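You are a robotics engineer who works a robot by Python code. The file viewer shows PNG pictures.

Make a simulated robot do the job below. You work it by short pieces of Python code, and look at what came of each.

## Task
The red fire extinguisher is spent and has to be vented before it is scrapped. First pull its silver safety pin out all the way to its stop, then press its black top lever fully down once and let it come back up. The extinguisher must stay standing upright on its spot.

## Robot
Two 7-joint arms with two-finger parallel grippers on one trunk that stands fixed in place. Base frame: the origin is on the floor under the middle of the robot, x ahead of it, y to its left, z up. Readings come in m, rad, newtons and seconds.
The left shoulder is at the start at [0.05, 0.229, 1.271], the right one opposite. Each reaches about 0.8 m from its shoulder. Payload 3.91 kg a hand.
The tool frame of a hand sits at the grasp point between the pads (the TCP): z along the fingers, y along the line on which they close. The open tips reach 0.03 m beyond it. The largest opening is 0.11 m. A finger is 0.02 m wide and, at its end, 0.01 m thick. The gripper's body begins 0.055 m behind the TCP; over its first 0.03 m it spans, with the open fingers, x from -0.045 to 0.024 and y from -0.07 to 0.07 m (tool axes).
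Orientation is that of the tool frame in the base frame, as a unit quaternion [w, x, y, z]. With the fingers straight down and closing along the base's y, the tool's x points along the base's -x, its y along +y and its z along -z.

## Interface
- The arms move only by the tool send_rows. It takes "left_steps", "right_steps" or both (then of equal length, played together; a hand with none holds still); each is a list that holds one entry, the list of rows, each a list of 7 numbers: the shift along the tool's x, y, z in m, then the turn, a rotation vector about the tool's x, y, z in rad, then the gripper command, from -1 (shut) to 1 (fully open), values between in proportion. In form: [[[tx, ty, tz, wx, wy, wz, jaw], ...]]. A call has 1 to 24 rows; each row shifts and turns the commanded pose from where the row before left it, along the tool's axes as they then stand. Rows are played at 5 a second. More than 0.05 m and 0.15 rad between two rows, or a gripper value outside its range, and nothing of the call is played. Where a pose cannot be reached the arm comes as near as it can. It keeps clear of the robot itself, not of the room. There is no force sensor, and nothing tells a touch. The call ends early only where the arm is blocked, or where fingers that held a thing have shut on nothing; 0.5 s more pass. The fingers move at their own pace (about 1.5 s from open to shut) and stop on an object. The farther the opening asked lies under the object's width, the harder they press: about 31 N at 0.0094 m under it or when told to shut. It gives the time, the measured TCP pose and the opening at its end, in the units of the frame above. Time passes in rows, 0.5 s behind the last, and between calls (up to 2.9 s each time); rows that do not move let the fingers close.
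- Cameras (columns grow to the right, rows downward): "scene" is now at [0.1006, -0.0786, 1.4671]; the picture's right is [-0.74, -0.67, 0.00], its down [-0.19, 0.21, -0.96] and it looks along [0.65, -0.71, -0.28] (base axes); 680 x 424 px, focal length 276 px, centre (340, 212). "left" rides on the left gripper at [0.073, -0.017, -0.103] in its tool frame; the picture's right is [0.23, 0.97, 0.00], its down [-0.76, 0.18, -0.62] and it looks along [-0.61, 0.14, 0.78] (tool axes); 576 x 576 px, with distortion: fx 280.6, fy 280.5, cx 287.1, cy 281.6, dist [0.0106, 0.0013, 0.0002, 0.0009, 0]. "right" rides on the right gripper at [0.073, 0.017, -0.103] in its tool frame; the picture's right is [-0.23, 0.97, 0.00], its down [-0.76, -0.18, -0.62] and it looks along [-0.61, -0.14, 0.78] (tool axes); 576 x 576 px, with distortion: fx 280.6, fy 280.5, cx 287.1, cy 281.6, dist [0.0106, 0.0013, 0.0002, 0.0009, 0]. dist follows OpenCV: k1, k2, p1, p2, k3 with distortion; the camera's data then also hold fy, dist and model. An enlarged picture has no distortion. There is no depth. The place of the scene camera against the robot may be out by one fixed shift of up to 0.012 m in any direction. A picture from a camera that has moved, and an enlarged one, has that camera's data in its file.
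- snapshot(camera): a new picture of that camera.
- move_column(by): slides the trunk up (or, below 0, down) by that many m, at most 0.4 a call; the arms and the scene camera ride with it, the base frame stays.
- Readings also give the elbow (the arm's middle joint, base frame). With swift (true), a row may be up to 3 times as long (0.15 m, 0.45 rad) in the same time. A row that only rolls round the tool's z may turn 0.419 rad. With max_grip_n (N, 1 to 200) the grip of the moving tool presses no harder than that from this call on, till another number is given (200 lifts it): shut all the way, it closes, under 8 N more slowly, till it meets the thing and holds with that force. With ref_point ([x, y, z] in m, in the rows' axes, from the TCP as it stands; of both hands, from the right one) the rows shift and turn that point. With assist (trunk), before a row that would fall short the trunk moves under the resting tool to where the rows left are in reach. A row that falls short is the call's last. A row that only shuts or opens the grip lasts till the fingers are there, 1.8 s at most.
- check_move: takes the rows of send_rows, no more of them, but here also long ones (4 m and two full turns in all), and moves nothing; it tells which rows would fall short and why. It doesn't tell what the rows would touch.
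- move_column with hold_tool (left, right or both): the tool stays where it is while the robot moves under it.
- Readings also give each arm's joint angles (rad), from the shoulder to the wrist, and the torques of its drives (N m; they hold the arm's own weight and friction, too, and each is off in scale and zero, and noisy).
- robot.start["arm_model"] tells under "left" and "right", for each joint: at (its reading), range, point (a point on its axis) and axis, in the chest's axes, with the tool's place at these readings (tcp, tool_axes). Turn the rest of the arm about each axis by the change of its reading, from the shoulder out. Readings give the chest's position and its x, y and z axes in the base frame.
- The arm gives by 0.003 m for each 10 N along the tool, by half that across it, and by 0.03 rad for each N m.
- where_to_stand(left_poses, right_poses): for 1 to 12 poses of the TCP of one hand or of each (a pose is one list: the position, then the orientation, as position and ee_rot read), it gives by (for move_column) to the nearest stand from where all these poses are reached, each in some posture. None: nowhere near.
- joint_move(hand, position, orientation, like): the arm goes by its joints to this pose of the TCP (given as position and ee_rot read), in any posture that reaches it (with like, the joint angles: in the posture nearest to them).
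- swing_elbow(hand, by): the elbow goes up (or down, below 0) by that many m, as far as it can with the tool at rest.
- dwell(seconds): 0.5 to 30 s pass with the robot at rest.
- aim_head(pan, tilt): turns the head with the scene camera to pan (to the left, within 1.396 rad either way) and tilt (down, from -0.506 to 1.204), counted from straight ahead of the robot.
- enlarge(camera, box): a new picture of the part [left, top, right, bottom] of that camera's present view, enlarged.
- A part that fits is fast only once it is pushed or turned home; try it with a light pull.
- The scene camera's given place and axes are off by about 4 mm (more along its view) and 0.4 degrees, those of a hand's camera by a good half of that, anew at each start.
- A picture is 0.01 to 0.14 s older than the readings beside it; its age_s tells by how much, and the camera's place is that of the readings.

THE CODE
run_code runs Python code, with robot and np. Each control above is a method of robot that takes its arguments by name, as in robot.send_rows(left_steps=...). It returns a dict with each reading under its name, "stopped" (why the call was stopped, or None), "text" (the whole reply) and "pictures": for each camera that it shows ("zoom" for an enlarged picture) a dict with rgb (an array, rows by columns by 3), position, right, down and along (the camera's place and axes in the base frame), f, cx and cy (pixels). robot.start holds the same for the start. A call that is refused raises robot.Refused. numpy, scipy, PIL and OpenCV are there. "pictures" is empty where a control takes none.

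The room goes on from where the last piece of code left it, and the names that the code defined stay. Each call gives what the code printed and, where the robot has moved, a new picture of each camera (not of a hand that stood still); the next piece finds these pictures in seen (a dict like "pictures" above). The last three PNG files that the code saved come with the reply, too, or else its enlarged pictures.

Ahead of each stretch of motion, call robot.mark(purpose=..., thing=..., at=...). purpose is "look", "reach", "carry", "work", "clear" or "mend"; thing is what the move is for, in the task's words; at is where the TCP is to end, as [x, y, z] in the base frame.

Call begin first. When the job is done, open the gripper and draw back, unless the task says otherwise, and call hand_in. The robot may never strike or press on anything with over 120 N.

Request:
begin()

```text
The code runs in /workdir/runs/start0.
t: 0.0
left_position: [0.2833, -0.0562, 1.504]
left_ee_rot: [0.0, 0.0, 1.0, 0.0]
left_finger_gap: 0.1099
left_joint angles: [2.714, -0.072, -1.716, 0.951, -0.459, 2.011, -1.937]
left_joint torques: [7.11, 6.12, 2.29, -3.64, 0.03, -0.02, 0.08]
left_elbow: [0.1806, 0.1862, 1.5493]
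right_position: [0.2977, -0.3763, 1.503]
right_ee_rot: [-0.001, 0.0, 1.0, -0.001]
right_finger_gap: 0.11
right_joint angles: [2.78, -0.316, 1.848, 1.286, 0.482, 2.011, 2.08]
right_joint torques: [9.18, -0.51, -2.55, -3.13, 0.01, 0.03, -0.02]
right_elbow: [0.1604, -0.1492, 1.5499]
trunk travel left (down, up): [-0.491, 0.012]
chest position: [-0.0002, 0.0007, 1.2703]
chest axes: [[1.0, -0.0004, 0.0], [0.0004, 1.0, 0.0], [0.0, 0.0, 1.0]]
head pan, tilt: [-0.834, 0.283]
at 0 s; pictures: scene, right, left
```

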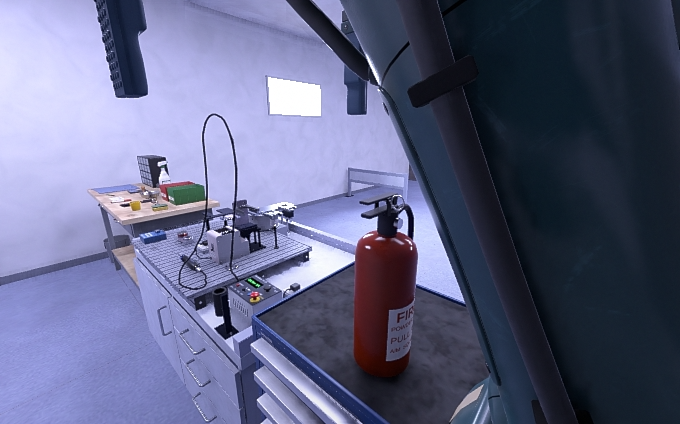

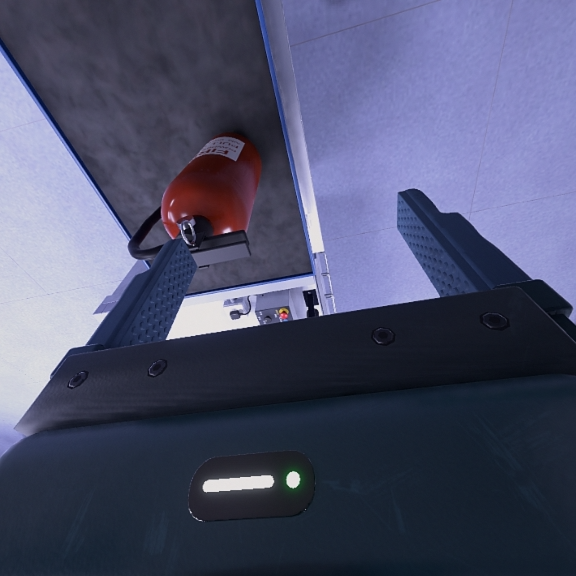

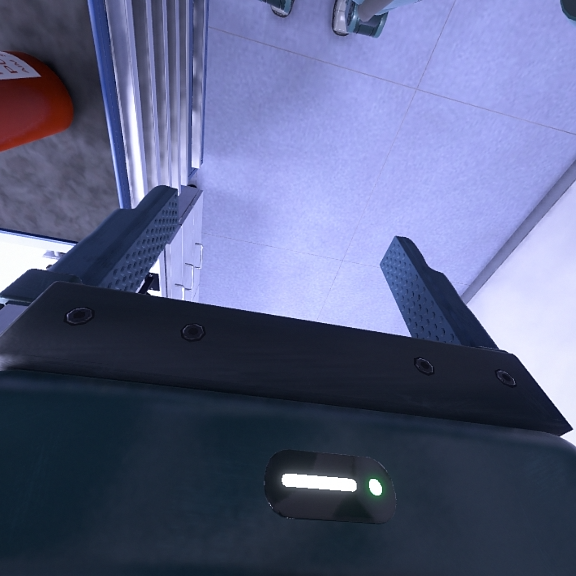

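```python
import json
s=robot.start
print(s.keys())
print(s['arm_model'])
for k,p in s['pictures'].items():
    print(k,{a:b for a,b in p.items() if a!='rgb'})
z1=robot.enlarge(camera='scene',box=[345,180,435,250])
z2=robot.enlarge(camera='right',box=[120,170,270,290])
z3=robot.enlarge(camera='scene',box=[300,180,480,400])
for z in (z1,z2,z3):
    print({a:(b if a!='rgb' else b.shape) for a,b in z['pictures']['zoom'].items()})
```

```text
dict_keys(['stopped', 'text', 't', 'left_position', 'left_ee_rot', 'left_finger_gap', 'left_joint angles', 'left_joint torques', 'left_elbow', 'right_position', 'right_ee_rot', 'right_finger_gap', 'right_joint angles', 'right_joint torques', 'right_elbow', 'trunk travel left (down, up)', 'chest position', 'chest axes', 'head pan, tilt', 'pictures', 'arm_model'])
{'left': {'at': [2.71451, -0.07121, -1.71583, 0.95138, -0.45902, 2.00992, -1.93644], 'range': [[-1.15192, 2.96706], [-0.40143, 2.56563], [-2.56563, 2.56563], [0.03491, 2.51327], [-2.86234, 2.86234], [-2.00713, 2.00713], [-3.00197, 3.00197]], 'point': [[0.05, 0.1646, 0.0], [0.05, 0.229, 0.0], [0.0884, 0.2224, 0.0844], [0.1801, 0.1872, 0.279], [0.2167, 0.1164, 0.3361], [0.2827, -0.056, 0.423], [0.2827, -0.056, 0.368]], 'axis': [[0.0, -1.0, 0.0], [-0.9102, 0.0, 0.4143], [-0.4132, 0.0712, -0.9078], [0.9048, 0.1442, -0.4005], [-0.3233, 0.8449, -0.4261], [0.9339, 0.3575, 0.0003], [-0.0006, 0.0008, 1.0]], 'slides': [False, False, False, False, False, False, False], 'tcp': [0.2828, -0.0561, 0.233], 'tool_axes': [[-1.0, 0.0001, -0.0006], [0.0001, 1.0, -0.0008], [0.0006, -0.0008, -1.0]]}, 'right': {'at': [2.77996, -0.31643, 1.84813, 1.28596, 0.48241, 2.00992, 2.08113], 'range': [[-1.15192, 2.96706], [-0.40143, 2.56563], [-2.56563, 2.56563], [0.03491, 2.51327], [-2.86234, 2.86234], [-2.00713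, 2.00713], [-3.00197, 3.00197]], 'point': [[0.05, -0.1646, 0.0], [0.05, -0.229, 0.0], [0.0813, -0.2001, 0.0827], [0.1615, -0.1508, 0.2792], [0.2083, -0.2156, 0.3361], [0.2984, -0.3767, 0.4229], [0.2984, -0.3767, 0.3679]], 'axis': [[0.0, -1.0, 0.0], [0.9353, 0.0, -0.3537], [0.3362, 0.3111, 0.8889], [0.8695, 0.2602, -0.4199], [0.4418, -0.7898, 0.4254], [0.8728, 0.4882, 0.0], [0.0001, -0.0002, -1.0]], 'slides': [False, False, False, False, False, False, False], 'tcp': [0.2984, -0.3767, 0.2329], 'tool_axes': [[-1.0, 0.0004, -0.0001], [0.0004, 1.0, -0.0002], [0.0001, -0.0002, -1.0]]}}
scene {'position': array([ 0.1006, -0.0786,  1.4671]), 'right': array([-0.7409, -0.6717,  0.    ]), 'down': array([-0.187 ,  0.2063, -0.9605]), 'along': array([ 0.6451, -0.7116, -0.2784]), 'f': 275.7, 'cx': 340.0, 'cy': 212.0, 'age_s': 0.044}
right {'position': array([ 0.2259, -0.3608,  1.6062]), 'right': array([2.278e-01, 9.737e-01, 3.000e-04]), 'down': array([ 0.7604, -0.178 ,  0.6246]), 'along': array([ 0.6083, -0.142 , -0.781 ]), 'f': 280.6, 'cx': 287.1, 'cy': 281.6, 'fy': 280.5, 'dist': array([0.0106, 0.0013, 0.0002, 0.0009, 0.    ]), 'model': 'radial', 'age_s': 0.03}
left {'position': array([ 0.2089, -0.0732,  1.6067]), 'right': array([-0.2278,  0.9737, -0.0012]), 'down': array([0.7608, 0.1789, 0.6238]), 'along': array([ 0.6077,  0.1411, -0.7816]), 'f': 280.6, 'cx': 287.1, 'cy': 281.6, 'fy': 280.5, 'dist': array([0.0106, 0.0013, 0.0002, 0.0009, 0.    ]), 'model': 'radial', 'age_s': 0.043}
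{'position': array([ 0.1006, -0.0786,  1.4671]), 'right': array([-0.7409, -0.6717,  0.    ]), 'down': array([-0.187 ,  0.2063, -0.9605]), 'along': array([ 0.6451, -0.7116, -0.2784]), 'f': 1670.1, 'cx': 37.1, 'cy': 193.8, 'age_s': 0.044, 'rgb': (424, 680, 3)}
{'position': array([ 0.2259, -0.3608,  1.6062]), 'right': array([2.278e-01, 9.737e-01, 3.000e-04]), 'down': array([ 0.7604, -0.178 ,  0.6246]), 'along': array([ 0.6083, -0.142 , -0.781 ]), 'f': 1080.1, 'cx': 641.7, 'cy': 486.2, 'age_s': 0.03, 'rgb': (576, 576, 3)}
{'position': array([ 0.1006, -0.0786,  1.4671]), 'right': array([-0.7409, -0.6717,  0.    ]), 'down': array([-0.187 ,  0.2063, -0.9605]), 'along': array([ 0.6451, -0.7116, -0.2784]), 'f': 531.4, 'cx': 243.6, 'cy': 61.7, 'age_s': 0.044, 'rgb': (424, 680, 3)}
at 0 s; pictures: 002_zoom.png, 003_zoom.png, 004_zoom.png
```

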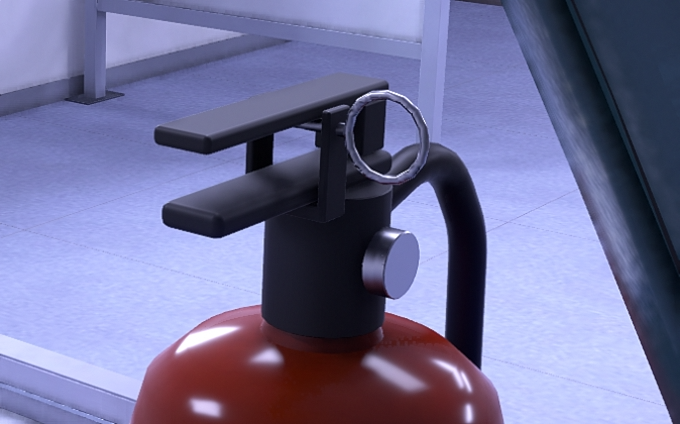

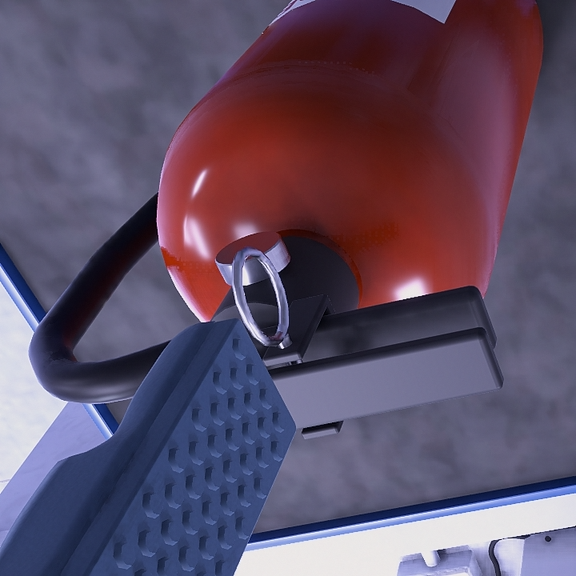

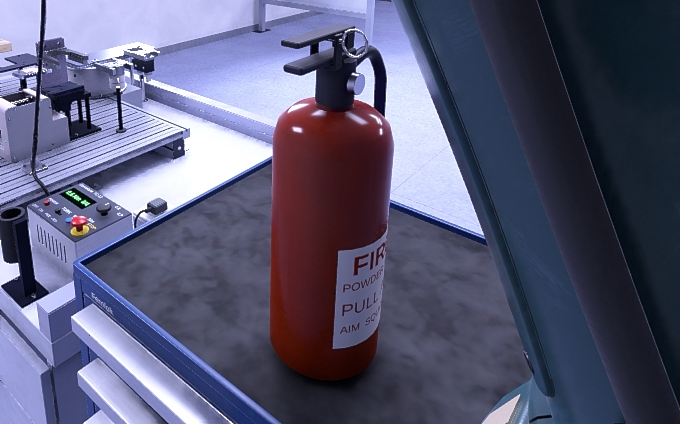

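```python
from PIL import Image, ImageDraw
import cv2
from scipy.spatial.transform import Rotation as R
def ray(p,u,v):
    if 'dist' in p and p.get('dist') is not None:
        K=np.array([[p['f'],0,p['cx']],[0,p.get('fy',p['f']),p['cy']],[0,0,1]])
        x,y=cv2.undistortPoints(np.array([[[u,v]]],float),K,np.array(p['dist']))[0,0]
    else:
        x=(u-p['cx'])/p['f'];y=(v-p['cy'])/p['f']
    d=p['right']*x+p['down']*y+p['along']
    return np.array(p['position']),d/np.linalg.norm(d)
def tri(*rs):
    A=np.zeros((3,3));b=np.zeros(3)
    for o,d in rs:
        M=np.eye(3)-np.outer(d,d);A+=M;b+=M@o
    x=np.linalg.solve(A,b)
    return x,[np.linalg.norm(np.cross(x-o,d)) for o,d in rs]
def proj(p,X):
    X=np.atleast_2d(X)-p['position']
    x=X@p['right']/(X@p['along']);y=X@p['down']/(X@p['along'])
    if p.get('dist') is not None:
        k1,k2,p1,p2,k3=p['dist'];r2=x*x+y*y;s=1+k1*r2+k2*r2*r2+k3*r2**3
        x,y=x*s+2*p1*x*y+p2*(r2+2*x*x),y*s+p1*(r2+2*y*y)+2*p2*x*y
    return np.stack([x*p['f']+p['cx'],y*p.get('fy',p['f'])+p['cy']],1)
def atz(r,z):
    o,d=r;return o+d*(z-o[2])/d[2]
np.set_printoptions(precision=4,suppress=True)
S1=z1['pictures']['zoom'];R1=z2['pictures']['zoom'];S2=z3['pictures']['zoom']
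R2=robot.enlarge(camera='right',box=[165,195,260,290])['pictures']['zoom']
L1=robot.enlarge(camera='left',box=[0,0,220,260])['pictures']['zoom']
def save(p,name,sc=1,crop=None,gam=1.0):
    a=(255*(p['rgb']/255.)**gam).astype(np.uint8)
    im=Image.fromarray(a)
    if crop: im=im.crop(crop)
    im=im.resize((int(im.width*sc),int(im.height*sc)),Image.LANCZOS);im.save(name)
save(S1,'a.png',3,(130,40,470,360),0.7)
save(R2,'b.png',2,None,0.7)
save(L1,'c.png',1)
```

```text
at 0 s; pictures: a.png, b.png, c.png
```

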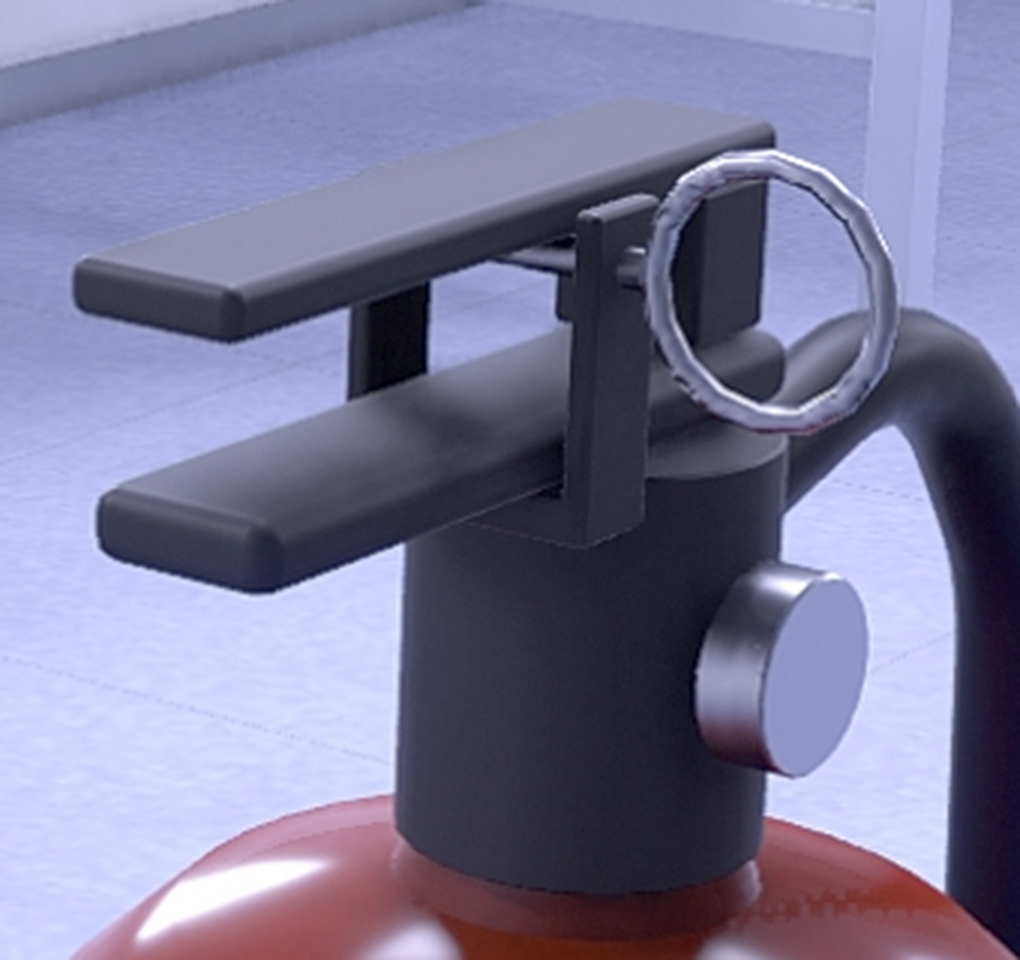

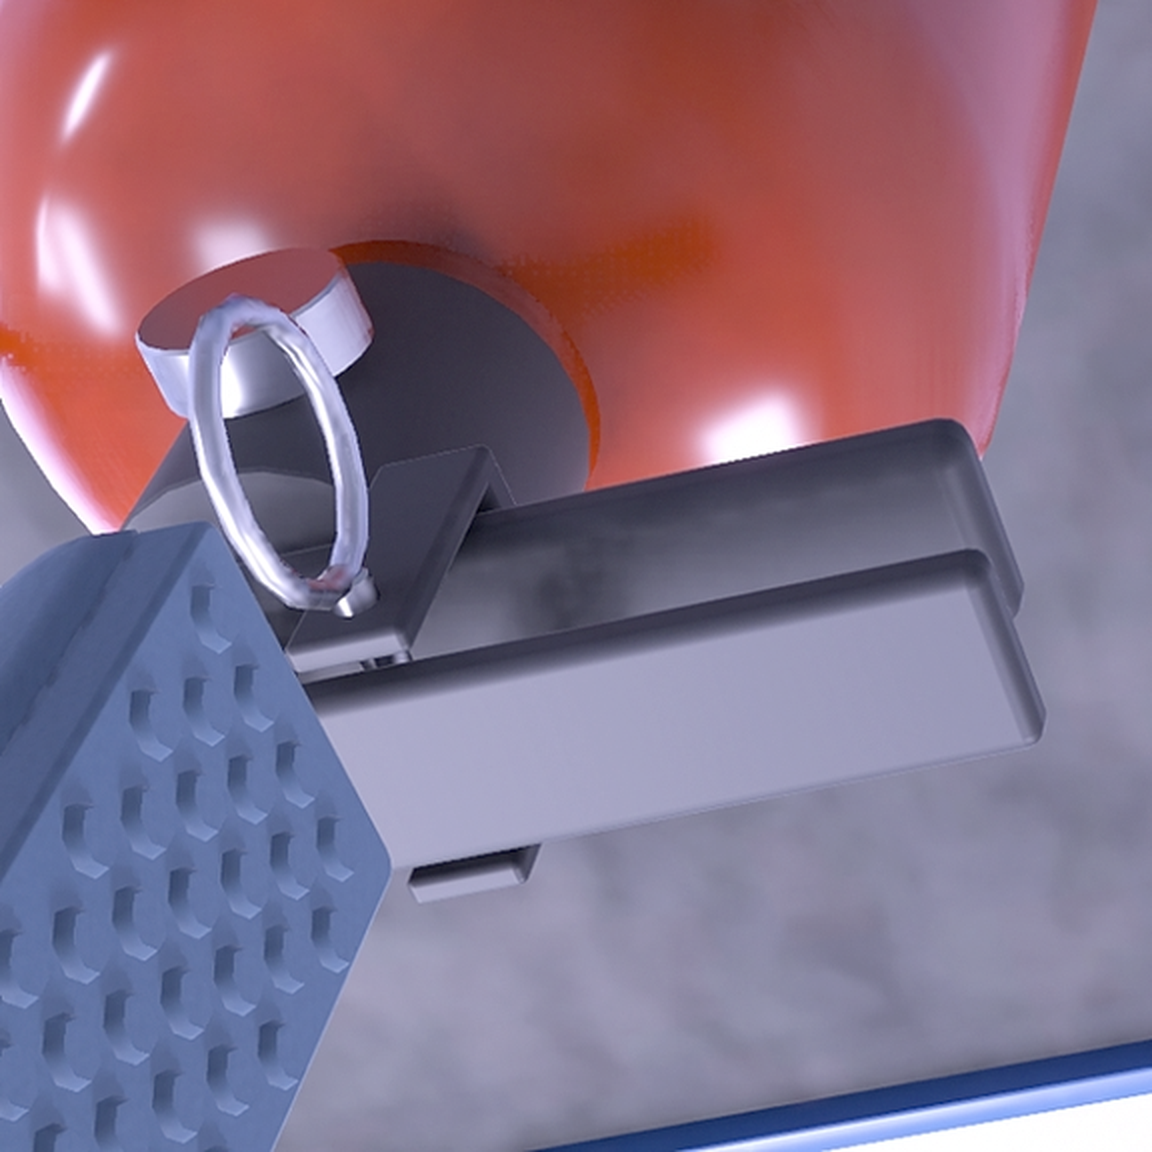

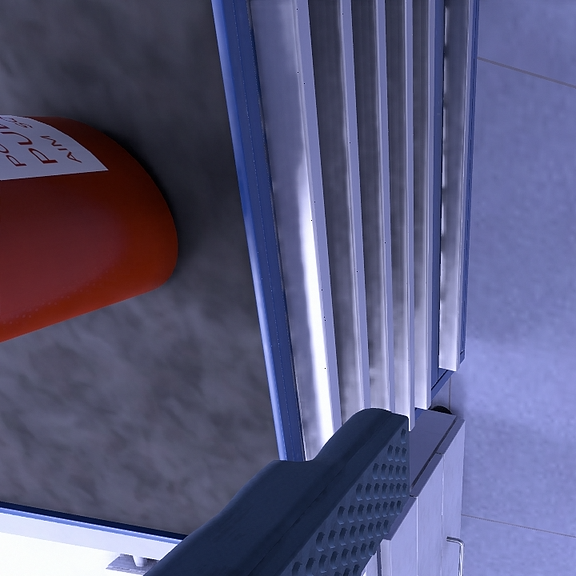

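```python
A=lambda u,v: ray(S1,130+u/3,40+v/3)
B=lambda u,v: ray(R2,u/2,v/2)
F={'lever tip near':((232,287),(975,565)),'lever tip far':((85,258),(1038,738)),'post top':((598,218),(400,637)),
'ring c':((772,292),(277,452)),'gauge':((815,673),(240,300)),'pin post':((628,268),(357,597)),'post bot':((582,547),(485,447)),'handle tip':((268,525),(955,435))}
P={}
for k,(a,b) in F.items():
    P[k],e=tri(A(*a),B(*b));print(k,P[k],np.round(e,4))
zt=P['lever tip near'][2]
for k,a in {'rear near':(770,125),'rear far':(630,98)}.items(): print(k,atz(A(*a),zt))
for b in [(975,572),(318,712),(1038,738),(392,866)]: print(b,atz(B(*b),zt))
# base
print(tri(ray(S2,333,349),ray(L1,108,170),ray(R1,446,23)))
```

```text
lever tip near [ 0.3608 -0.4355  1.3559] [0.0008 0.0008]
lever tip far [ 0.3784 -0.4359  1.3557] [0.0005 0.0005]
post top [ 0.3562 -0.4871  1.3543] [0.0002 0.0002]
ring c [ 0.3396 -0.4923  1.3487] [0.0002 0.0002]
gauge [ 0.343  -0.511   1.3047] [0.0003 0.0003]
pin post [ 0.3549 -0.4918  1.3486] [0.0002 0.0002]
post bot [ 0.3561 -0.4873  1.3208] [0.0001 0.0001]
handle tip [ 0.3597 -0.4401  1.3328] [0.0005 0.0005]
rear near [ 0.3618 -0.5287  1.3559]
rear far [ 0.3798 -0.5304  1.3559]
(975, 572) [ 0.3606 -0.4361  1.3559]
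(318, 712) [ 0.361  -0.4964  1.3559]
(1038, 738) [ 0.3779 -0.436   1.3559]
(392, 866) [ 0.3778 -0.4971  1.3559]
(array([ 0.3523, -0.501 ,  0.9879]), [np.float64(0.0046681465783363), np.float64(0.015889919529921706), np.float64(0.015287122293204445)])
at 0 s; pictures: none, as the robot has not moved
```

```python
def q2R(q): return R.from_quat([q[1],q[2],q[3],q[0]])
def R2q(r): q=r.as_quat();return [float(q[3]),float(q[0]),float(q[1]),float(q[2])]
def jaw(g): return float(np.clip(g/0.11*2-1,-1,1))
def rows_from(p0,r0,poses):
    out=[];p=np.array(p0,float);r=r0
    for pn,rn,j in poses:
        out.append([*map(float,r.inv().apply(np.array(pn)-p)),*map(float,(r.inv()*rn).as_rotvec()),float(j)])
        p=np.array(pn,float);r=rn
    return out
def ease(t): return 0.5*t+0.5*(3*t*t-2*t**3)
def bez(pts,t):
    pts=[np.array(p,float) for p in pts]
    while len(pts)>1: pts=[a*(1-t)+b*t for a,b in zip(pts,pts[1:])]
    return pts[0]
def path(pts,r0,r1,j0,j1,n):
    dv=(r0.inv()*r1).as_rotvec()
    return [(bez(pts,ease(i/n)),r0*R.from_rotvec(dv*ease(i/n)),j0+(j1-j0)*i/n) for i in range(1,n+1)]
# body size
ax=np.array([0.3695,-0.511])
for u,v in [(273,160),(393,160),(271,330),(379,330)]:
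    o,d=ray(S2,u,v);n=np.array([-d[1],d[0]]);n/=np.linalg.norm(n);print('radius',(ax-o[:2])@n)
o,d=ray(S2,325,380);t=(np.linalg.norm(ax-o[:2])-0.052)/np.linalg.norm(d[:2]);print('base',o+t*d)
Rdown=R.from_matrix(np.array([[-1,0,0],[0,1,0],[0,0,-1]]).T)
RLup=R.from_matrix(np.array([[0,0,1],[-1,0,0],[0,-1,0]]).T)
RLdn=R.from_matrix(np.array([[0,0,-1],[1,0,0],[0,-1,0]]).T)
pl=np.array(s['left_position']);rl=q2R(s['left_ee_rot']);pr=np.array(s['right_position']);rr=q2R(s['right_ee_rot'])
for name,RL in (('up',RLup),('dn',RLdn)):
    Lp=path([pl,[0.3695,-0.25,1.36],[0.3695,-0.385,1.327]],rl,RL,1,jaw(0.05),18)
    Rp=path([pr,[0.337,-0.4922,1.41]],rr,Rdown,1,jaw(0.03),18)
    Lp+=[([0.3695,-0.435,1.327],RL,jaw(0.022))]*6
    Rp+=[([0.337,-0.4922,1.41],Rdown,jaw(0.025)),([0.337,-0.4922,1.365],Rdown,jaw(0.025)),([0.28,-0.4922,1.365],Rdown,-1),([0.28,-0.4922,1.40],Rdown,-1),([0.3695,-0.455,1.40],Rdown,-1),([0.3695,-0.455,1.368],Rdown,-1)]
    c=robot.check_move(left_steps=[rows_from(pl,rl,Lp)],right_steps=[rows_from(pr,rr,Rp)])
    print(name,c['text'],c.keys())
```

```text
radius -0.060592239466466045
radius 0.060908471249211456
radius -0.0595768161571337
radius 0.061583501418469105
base [ 0.3379 -0.4694  0.9842]
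up left hand would fall short: row 19, 20, 21, 22, 23, 24 (row 19: joint 2 at its end (1 is at the shoulder); short by 0.035 m and 0.0 rad; no clear posture reaches the last pose from here; with assist the robot looks for a place from which the rows are in reach) dict_keys(['stopped', 'text', 'left hand would fall short', 'pictures'])
dn left hand would fall short: row 4, 5, 6, 7, 8, 19, 20, 21, 22, 23, 24 (row 4: the arm would meet the other arm; short by 0.022 m and 0.105 rad; no clear posture reaches the last pose from here; with assist the robot looks for a place from which the rows are in reach) dict_keys(['stopped', 'text', 'left hand would fall short', 'pictures'])
at 0 s; pictures: scene
```

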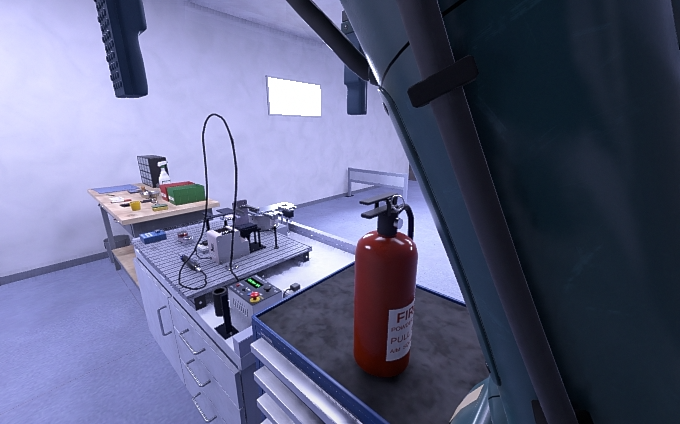

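```python
pre=np.array([0.337,-0.4922,1.405])
Rp=path([pr,[0.337,-0.4922,1.47],pre],rr,Rdown,1,jaw(0.03),10)
test=Rp+[([0.337,-0.4922,1.365],Rdown,jaw(0.03)),([0.31,-0.4922,1.365],Rdown,-1),([0.275,-0.4922,1.365],Rdown,-1),([0.28,-0.4922,1.41],Rdown,-1),([0.3695,-0.455,1.41],Rdown,-1),([0.3695,-0.455,1.365],Rdown,-1),([0.3695,-0.455,1.45],Rdown,-1)]
c=robot.check_move(right_steps=[rows_from(pr,rr,test)]);print(c['text'])
```

```text
every row is in reach
at 0 s; pictures: scene
```

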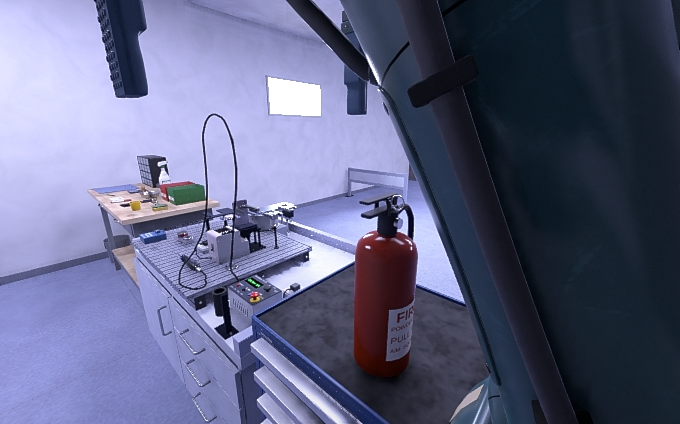

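```python
robot.mark(purpose='reach',thing='silver safety pin',at=[0.337,-0.4922,1.365])
o=robot.send_rows(right_steps=[rows_from(pr,rr,Rp)]);print(o['text'])
cp=pre.copy();cr=Rdown
```

```text
t: 2.4
left_position: [0.2835, -0.0562, 1.5039]
left_ee_rot: [0.0, 0.0, 1.0, 0.0]
left_finger_gap: 0.1099
left_joint angles: [2.714, -0.07, -1.716, 0.955, -0.459, 2.007, -1.936]
left_joint torques: [7.03, 6.2, 2.32, -3.49, 0.06, 0.02, 0.09]
left_elbow: [0.1806, 0.1862, 1.5493]
right_position: [0.3405, -0.4915, 1.4042]
right_ee_rot: [-0.001, 0.0, 1.0, 0.002]
right_finger_gap: 0.0298
right_joint angles: [2.623, -0.065, 1.873, 1.311, 0.518, 1.707, 1.993]
right_joint torques: [11.49, -3.14, -3.0, -3.64, 0.04, -0.01, -0.03]
right_elbow: [0.2096, -0.2273, 1.5368]
right joints allow a turn about the tool's z of: [1.222, -5.411]
trunk travel left (down, up): [-0.491, 0.012]
chest position: [0.0, 0.0007, 1.2708]
chest axes: [[1.0, 0.0, -0.0002], [0.0, 1.0, 0.0], [0.0002, 0.0, 1.0]]
head pan, tilt: [-0.834, 0.283]
at 2 s; pictures: scene, right
```

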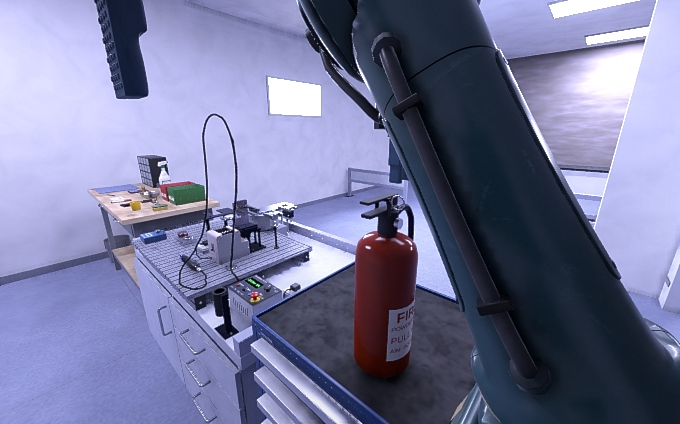

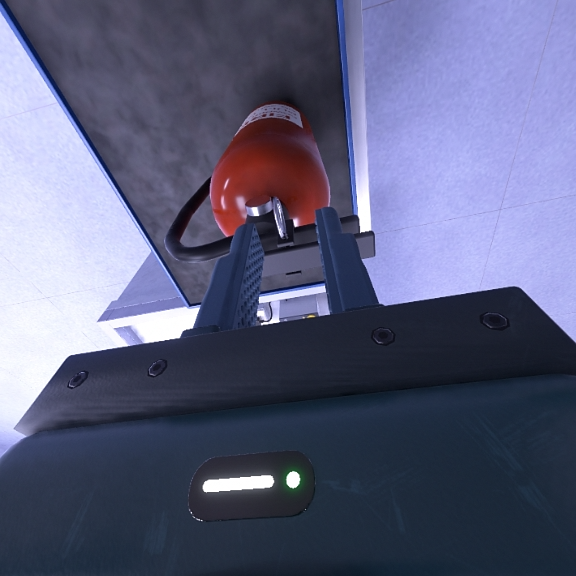

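```python
print({a:b for a,b in seen['right'].items() if a!='rgb'})
Rfull1=seen['right']
e=robot.enlarge(camera='right',box=[230,185,330,285]);R3=e['pictures']['zoom'];print(e['text'])
R4=robot.enlarge(camera='right',box=[290,185,390,285])['pictures']['zoom']
S3=robot.enlarge(camera='scene',box=[335,165,445,235])['pictures']['zoom']
def mark(p,name,pts,sc=2,gam=0.7,crop=None):
    a=(255*(p['rgb']/255.)**gam).astype(np.uint8)
    im=Image.fromarray(a)
    ox,oy=(0,0)
    if crop: im=im.crop(crop);ox,oy=crop[:2]
    im=im.resize((im.width*sc,im.height*sc),Image.LANCZOS);d=ImageDraw.Draw(im)
    for X in pts:
        u,v=(proj(p,X)[0]-[ox,oy])*sc;d.ellipse([u-3,v-3,u+3,v+3],outline=(0,255,0))
    im.save(name)
tcp=np.array(o['right_position']);rt=q2R(o['right_ee_rot'])
tips=[tcp+rt.apply([sx*0.01,sy*0.015,0.03]) for sx in(-1,1) for sy in (-1,1)]
pts=list(P.values())+tips
mark(R3,'a.png',pts);mark(R4,'b.png',pts);mark(S3,'c.png',pts)
```

```text
{'position': array([ 0.2658, -0.4746,  1.508 ]), 'right': array([0.227 , 0.9739, 0.0049]), 'down': array([ 0.762 , -0.1806,  0.6219]), 'along': array([ 0.6066, -0.1375, -0.7831]), 'f': 280.6, 'cx': 287.1, 'cy': 281.6, 'fy': 280.5, 'dist': array([0.0106, 0.0013, 0.0002, 0.0009, 0.    ]), 'model': 'radial', 'age_s': 0.041}
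5.76 times; it has an f, cx and cy of its own
at 2 s; pictures: a.png, b.png, c.png
```

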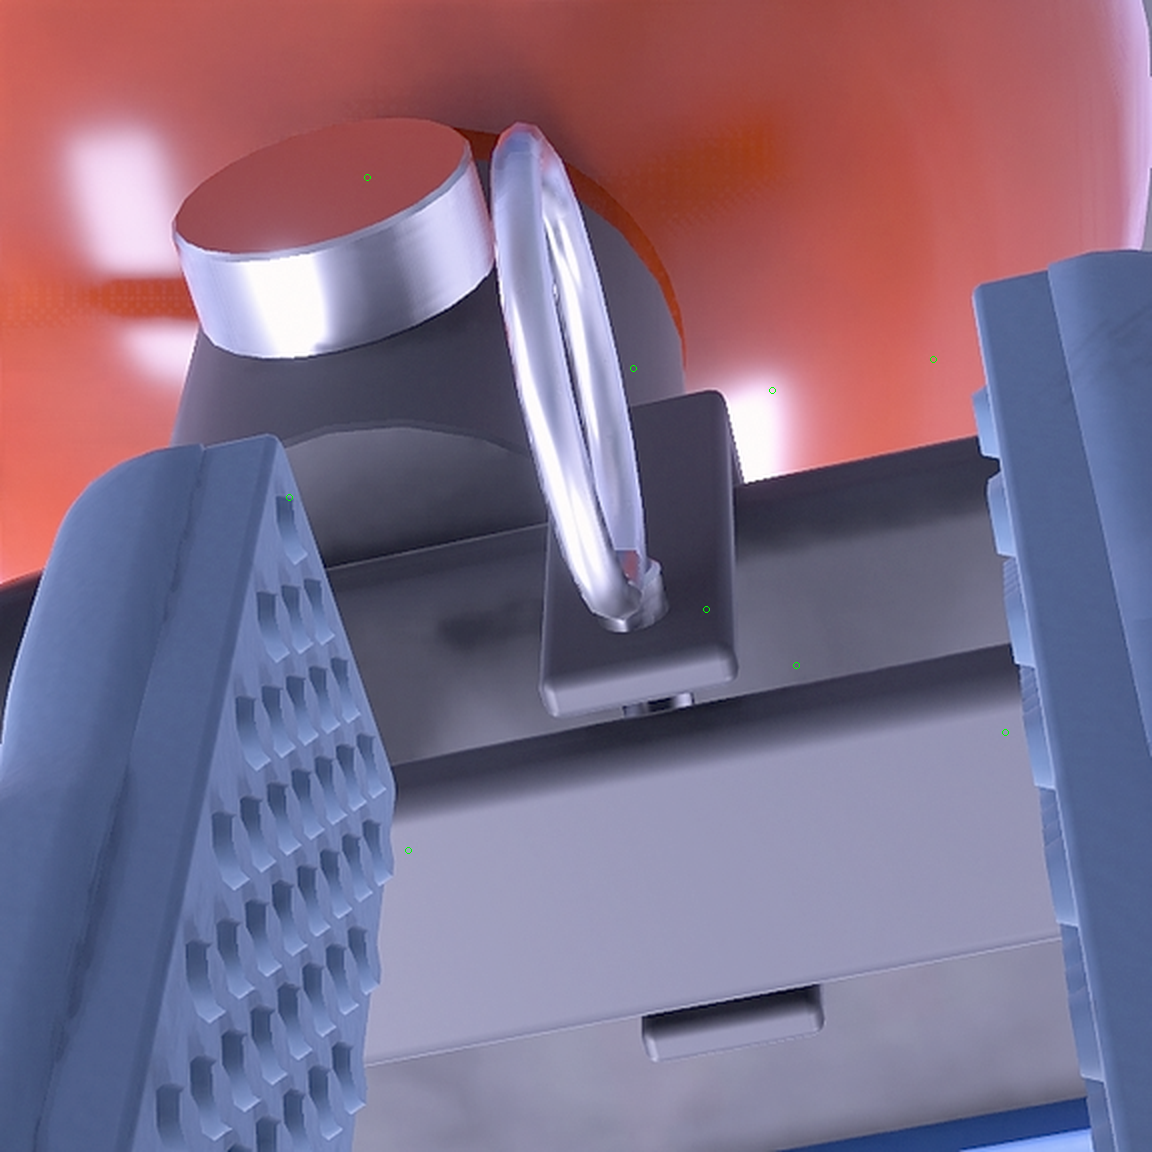

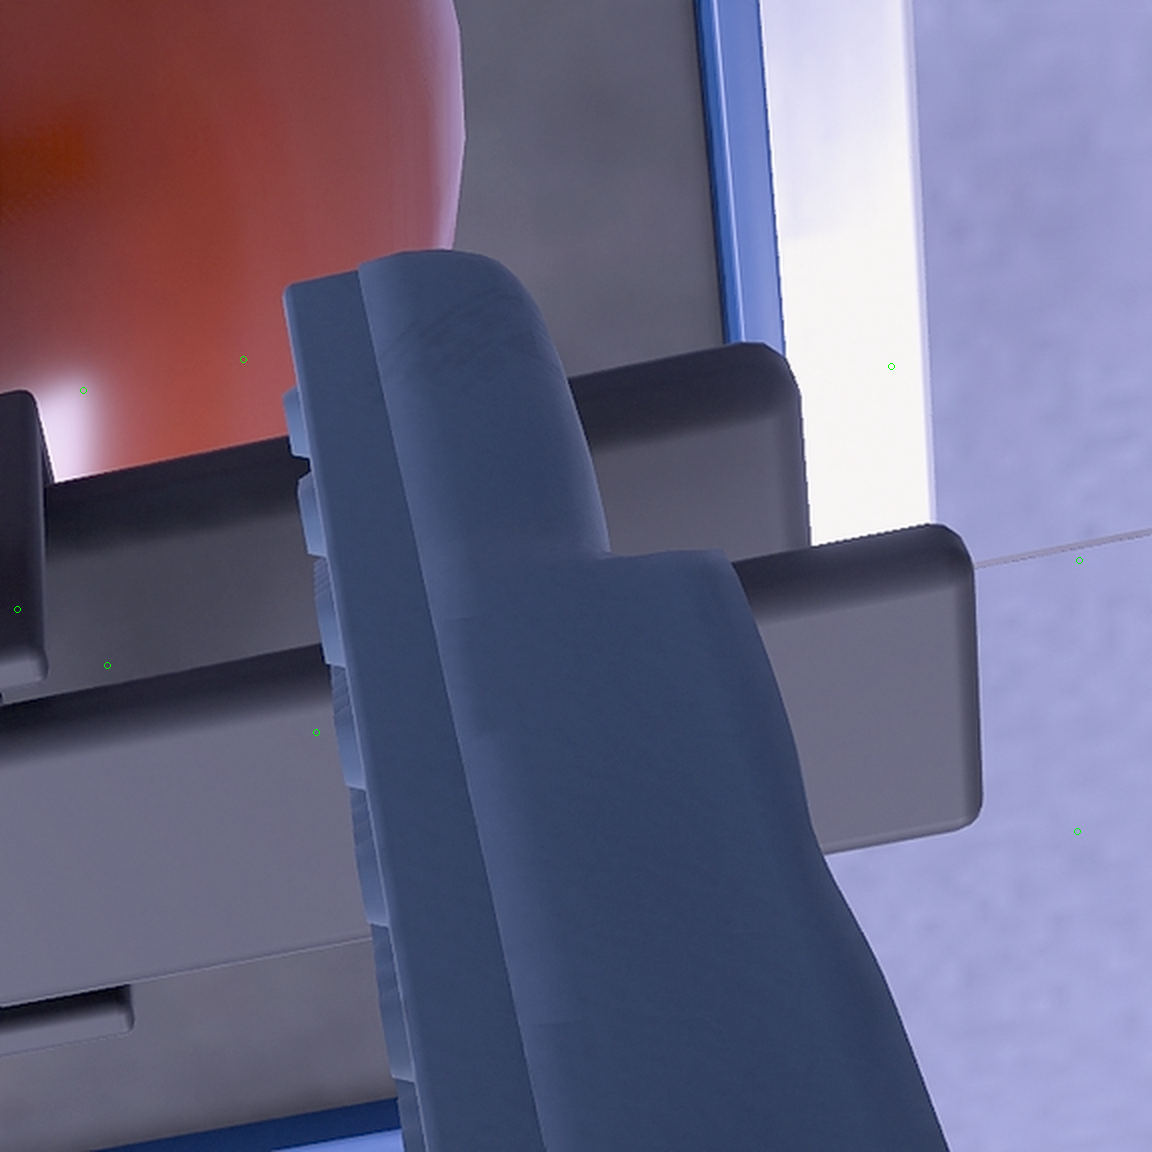

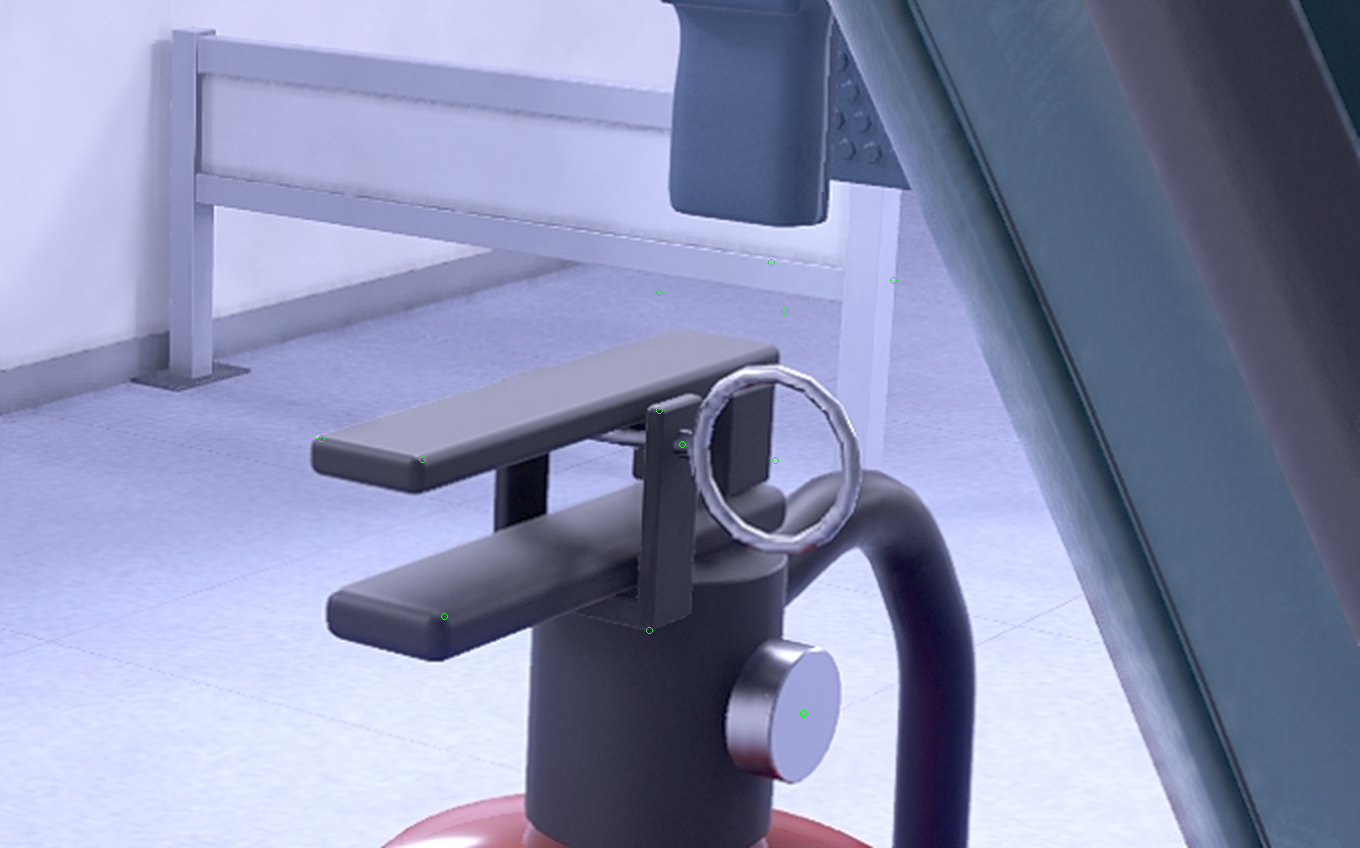

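```python
C=lambda u,v: ray(R3,u/2,v/2); D=lambda u,v: ray(R4,u/2,v/2); E=lambda u,v: ray(S3,u/2,v/2)
G={'lever tip near':D(960,575),'lever tip far':D(975,820),'post top':C(722,655),'ring c':C(570,372),'gauge':C(323,186),'pin post':C(637,597),'post bot':C(720,393),'handle tip':D(785,400)}
P2={}
for k in F:
    P2[k],e=tri(B(*F[k][1]),G[k]);oo,d=A(*F[k][0]);v=P2[k]-oo
    print(k,P2[k],np.round(e,4),P2[k]-P[k],'scene offset',v-d*(v@d))
# finger tip corners in hand cam at nominal tip height
for uv in [(278,436),(978,287),(393,785)]:
    print(uv,atz(C(*uv),tcp[2]-0.03)-tcp,atz(C(*uv),tcp[2]-0.027)-tcp)
for X,uv in [(tcp+rt.apply([0.01,0.016,0.03]),(828,220)),(tcp+rt.apply([-0.01,0.025,0.03]),(672,210))]:
    oo,d=E(*uv);v=X-oo;print('scene offset by finger',v-d*(v@d))
zt=P2['lever tip near'][2]
for r_ in [C(368,1064),C(1058,937),D(830,853),D(965,828)]: print(atz(r_,zt))
```

```text
lever tip near [ 0.3665 -0.4393  1.3449] [0.0005 0.0005] [ 0.0057 -0.0038 -0.0111] scene offset [-0.0001  0.0028 -0.0091]
lever tip far [ 0.3842 -0.4392  1.3451] [0.0002 0.0002] [ 0.0058 -0.0033 -0.0106] scene offset [ 0.0004  0.003  -0.0087]
post top [ 0.3613 -0.4922  1.3437] [0.0005 0.0005] [ 0.0052 -0.0051 -0.0107] scene offset [ 0.0005  0.0027 -0.0085]
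ring c [ 0.3437 -0.497   1.3394] [0.0003 0.0003] [ 0.004  -0.0046 -0.0093] scene offset [ 0.0003  0.0023 -0.0073]
gauge [ 0.3471 -0.5161  1.2943] [0.0002 0.0002] [ 0.0041 -0.005  -0.0104] scene offset [ 0.      0.0028 -0.0075]
pin post [ 0.3592 -0.4968  1.3386] [0.0004 0.0004] [ 0.0043 -0.005  -0.01  ] scene offset [-0.0003  0.0021 -0.0079]
post bot [ 0.3602 -0.4914  1.3113] [0.0002 0.0002] [ 0.0042 -0.0041 -0.0095] scene offset [ 0.0001  0.0026 -0.0071]
handle tip [ 0.3664 -0.4442  1.3199] [0.0008 0.0008] [ 0.0067 -0.0041 -0.0128] scene offset [ 0.0003  0.0039 -0.0099]
(278, 436) [-0.0131 -0.0145 -0.03  ] [-0.0145 -0.0138 -0.027 ]
(978, 287) [-0.0129  0.0176 -0.03  ] [-0.0143  0.0176 -0.027 ]
(393, 785) [ 0.006  -0.0146 -0.03  ] [ 0.0042 -0.0139 -0.027 ]
scene offset by finger [ 0.0037  0.0046 -0.0126]
scene offset by finger [ 0.0043  0.0053 -0.0127]
[ 0.3841 -0.5203  1.3449]
[ 0.3844 -0.476   1.3449]
[ 0.3846 -0.4478  1.3449]
[ 0.3847 -0.4398  1.3449]
at 2 s; pictures: none, as the robot has not moved
```

```python
def go(pts,j0,j1,n,**kw):
    global cp
    ps=path([cp]+[np.array(p) for p in pts],cr,cr,j0,j1,n)
    o=robot.send_rows(right_steps=[rows_from(cp,cr,ps)],**kw);cp=np.array(pts[-1],float);show(o);return o
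def show(o):
    for k in ('stopped','t','right_position','right_ee_rot','right_finger_gap','right_joint angles','right_joint torques','right_elbow'): print(k,o.get(k))
robot.mark(purpose='reach',thing='silver safety pin',at=[0.345,-0.4987,1.355])
o2=go([cp+[0.005,-0.0072,-0.02],cp+[0.005,-0.0072,-0.049]],jaw(0.03),jaw(0.02),5)
R5=robot.enlarge(camera='right',box=[225,195,345,315])['pictures']['zoom']
S5=robot.enlarge(camera='scene',box=[335,175,445,245])['pictures']['zoom']
mark(R5,'a.png',P2.values());mark(S5,'b.png',P.values())
```

```text
stopped None
t 3.9
right_position [0.3436, -0.4987, 1.3569]
right_ee_rot [0.0, 0.0, 1.0, 0.001]
right_finger_gap 0.0198
right_joint angles [2.588, -0.073, 1.904, 1.445, 0.545, 1.566, 1.958]
right_joint torques [11.27, -2.42, -3.32, -3.83, 0.04, 0.07, -0.01]
right_elbow [0.2186, -0.2252, 1.5302]
at 4 s; pictures: scene, right, a.png, b.png
```

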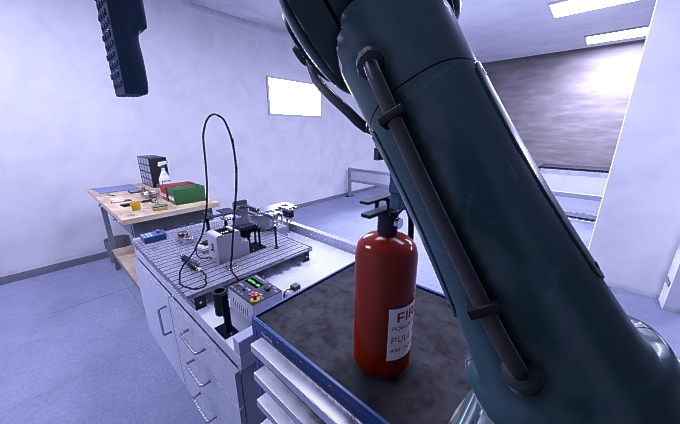

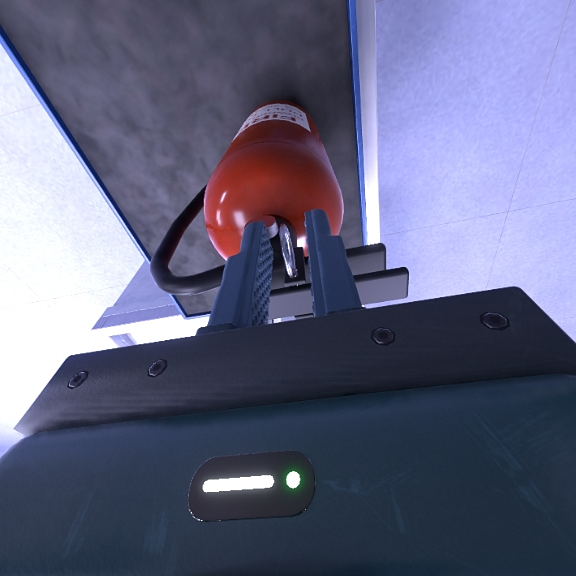

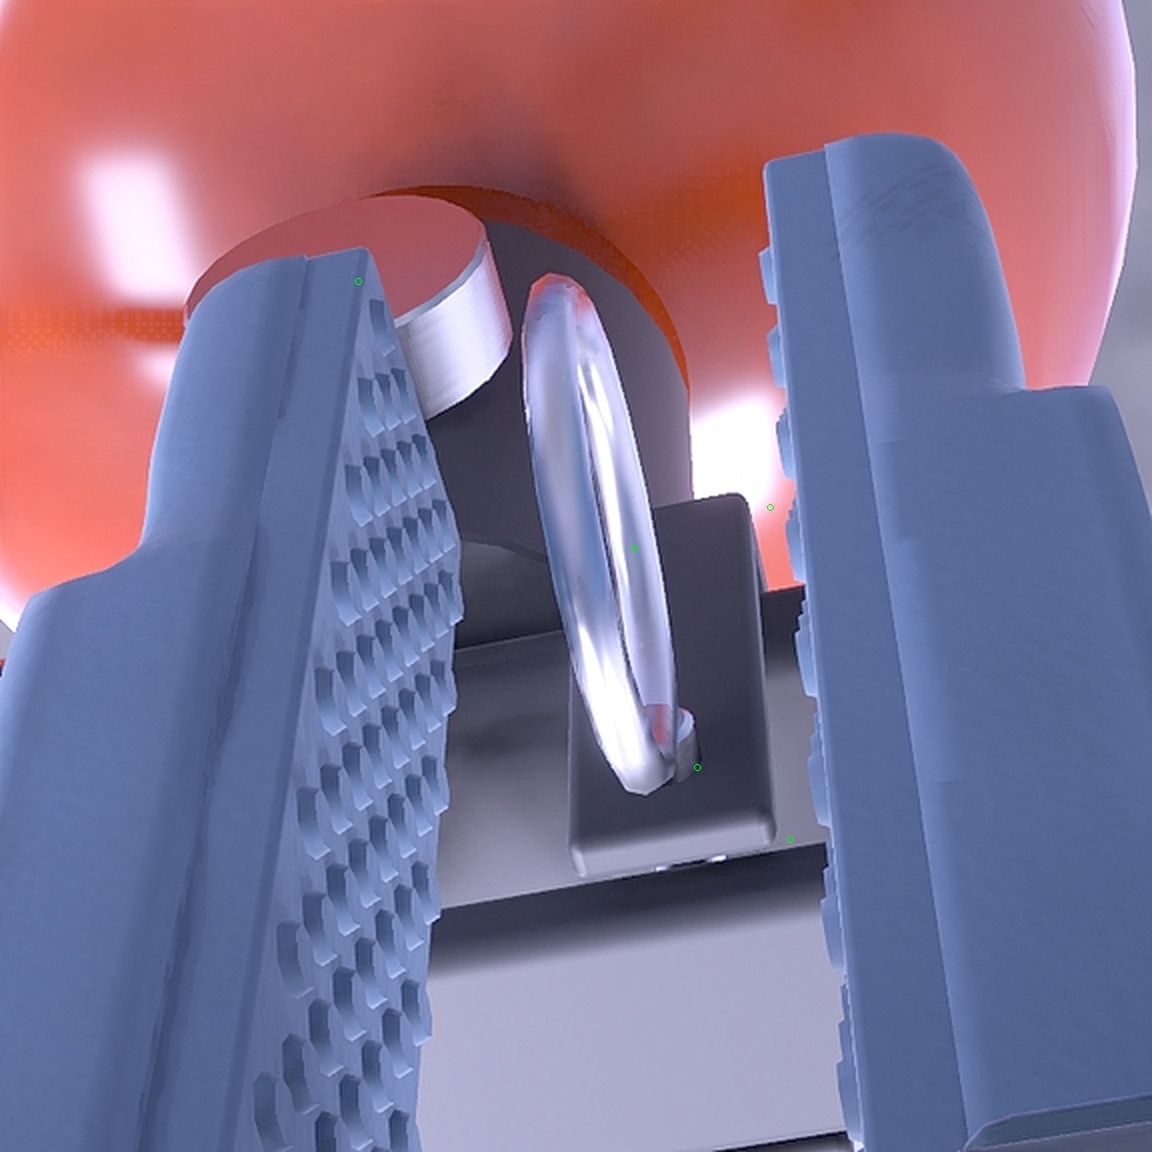

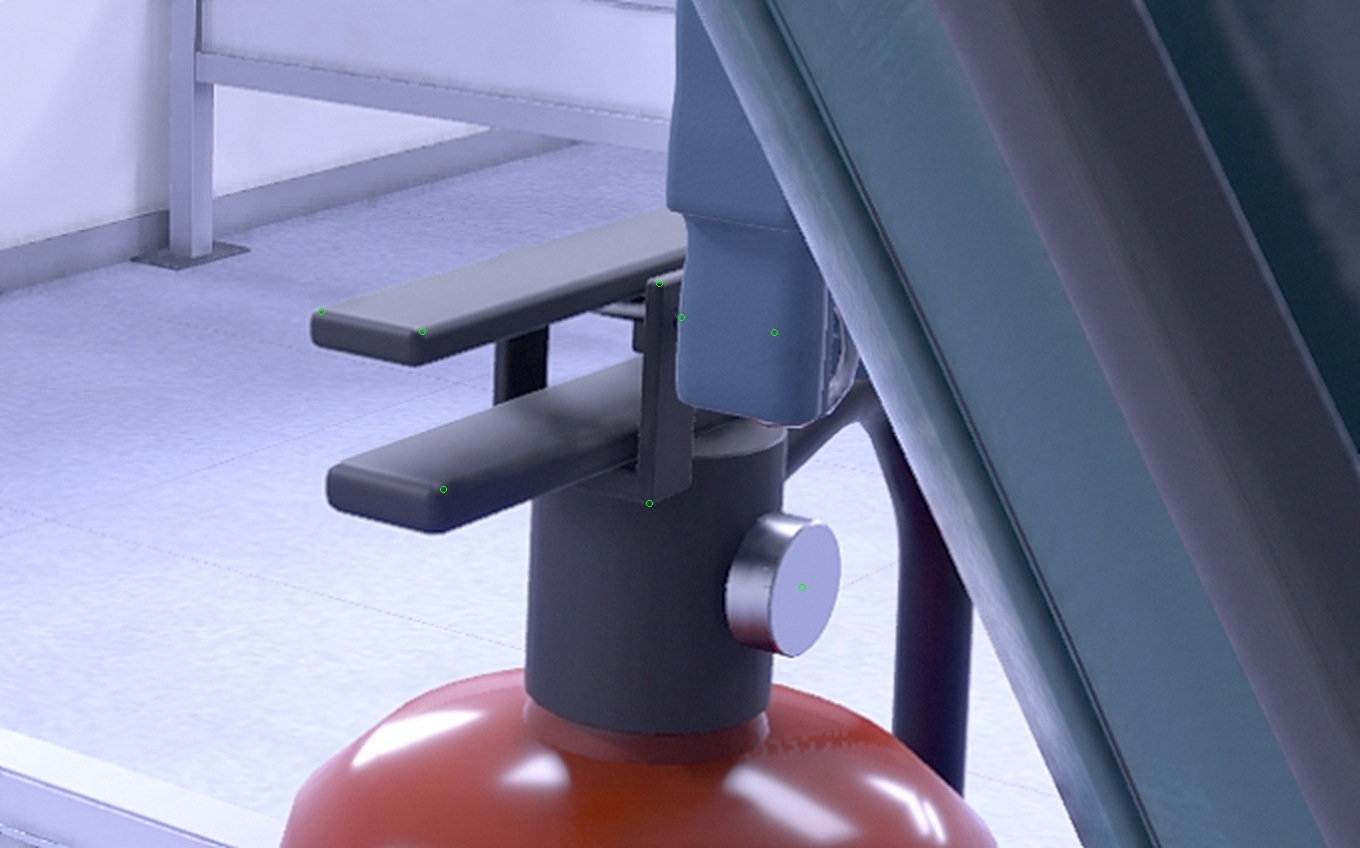

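```python
H=lambda u,v: ray(R5,u/2,v/2)
t2=np.array(o2['right_position'])
for uv in [(365,248),(766,160),(457,535)]: print(uv,atz(H(*uv),t2[2]-0.03)-t2)
for dz in (0.008,0.012,0.016): print('ring',atz(H(598,532),t2[2]-0.03+dz)-t2)
for k,uv in {'ring c':(598,530),'post top':(760,817),'post bot':(742,495),'gauge':(335,272)}.items():
    print(k,tri(B(*F[k][1]),G[k],H(*uv)))
print(atz(H(570,850),1.3437),atz(H(773,815),1.3437),atz(C(541,690),1.3437),atz(C(736,655),1.3437))
```

```text
(365, 248) [-0.0139 -0.0097 -0.03  ]
(766, 160) [-0.0139  0.0121 -0.03  ]
(457, 535) [ 0.0047 -0.0096 -0.03  ]
ring [ 0.0014 -0.0005 -0.022 ]
ring [-0.001  0.    -0.018]
ring [-0.0035  0.0006 -0.014 ]
ring c (array([ 0.3448, -0.4983,  1.3361]), [np.float64(0.0005848522962433122), np.float64(0.0009627101623940613), np.float64(0.0009336026918173776)])
post top (array([ 0.3627, -0.4933,  1.3405]), [np.float64(0.0008188304617697805), np.float64(0.0009233415542347151), np.float64(0.0008345917752832343)])
post bot (array([ 0.3615, -0.4925,  1.3081]), [np.float64(0.000489508189586284), np.float64(0.0008991284640329295), np.float64(0.0008527551805344391)])
gauge (array([ 0.348 , -0.5174,  1.2913]), [np.float64(0.0005067123802462993), np.float64(0.0007686125976064895), np.float64(0.0008378217938455336)])
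[ 0.3593 -0.5041  1.3437] [ 0.3594 -0.4928  1.3437] [ 0.3606 -0.5029  1.3437] [ 0.3609 -0.4913  1.3437]
at 4 s; pictures: none, as the robot has not moved
```

```python
robot.mark(purpose='work',thing='silver safety pin',at=[0.3236,-0.4999,1.3569])
g=cp+[0,-0.0012,0]
o=robot.send_rows(right_steps=[rows_from(cp,cr,[(g,cr,jaw(0.013)),(g,cr,-1)])],max_grip_n=20);cp=g;show(o)
og=o
R6=robot.enlarge(camera='right',box=[225,150,435,360])['pictures']['zoom']
S6=robot.enlarge(camera='scene',box=[335,175,445,245])['pictures']['zoom']
o3=go([cp+[-0.02,0,0]],-1,-1,7)
R7=robot.enlarge(camera='right',box=[225,150,435,360])['pictures']['zoom']
S7=robot.enlarge(camera='scene',box=[335,175,445,245])['pictures']['zoom']
mark(S6,'a.png',P.values());mark(S7,'b.png',P.values())
Image.fromarray(np.hstack([R6['rgb'],R7['rgb']])).save('c.png')
```

```text
stopped None
t 5.0
right_position [0.3414, -0.4994, 1.3558]
right_ee_rot [0.0, -0.001, 1.0, 0.001]
right_finger_gap 0.0031
right_joint angles [2.587, -0.068, 1.902, 1.44, 0.546, 1.567, 1.957]
right_joint torques [12.09, -3.15, -3.4, -3.4, 0.06, -0.02, -0.03]
right_elbow [0.2183, -0.229, 1.53]
stopped None
t 6.8
right_position [0.3233, -0.4988, 1.356]
right_ee_rot [0.001, -0.001, 1.0, 0.0]
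right_finger_gap 0.0034
right_joint angles [2.613, -0.086, 1.876, 1.501, 0.532, 1.552, 1.911]
right_joint torques [11.84, -2.51, -4.12, -3.17, -0.68, 0.11, -0.03]
right_elbow [0.2123, -0.2212, 1.5382]
at 7 s; pictures: scene, right, a.png, b.png, c.png
```

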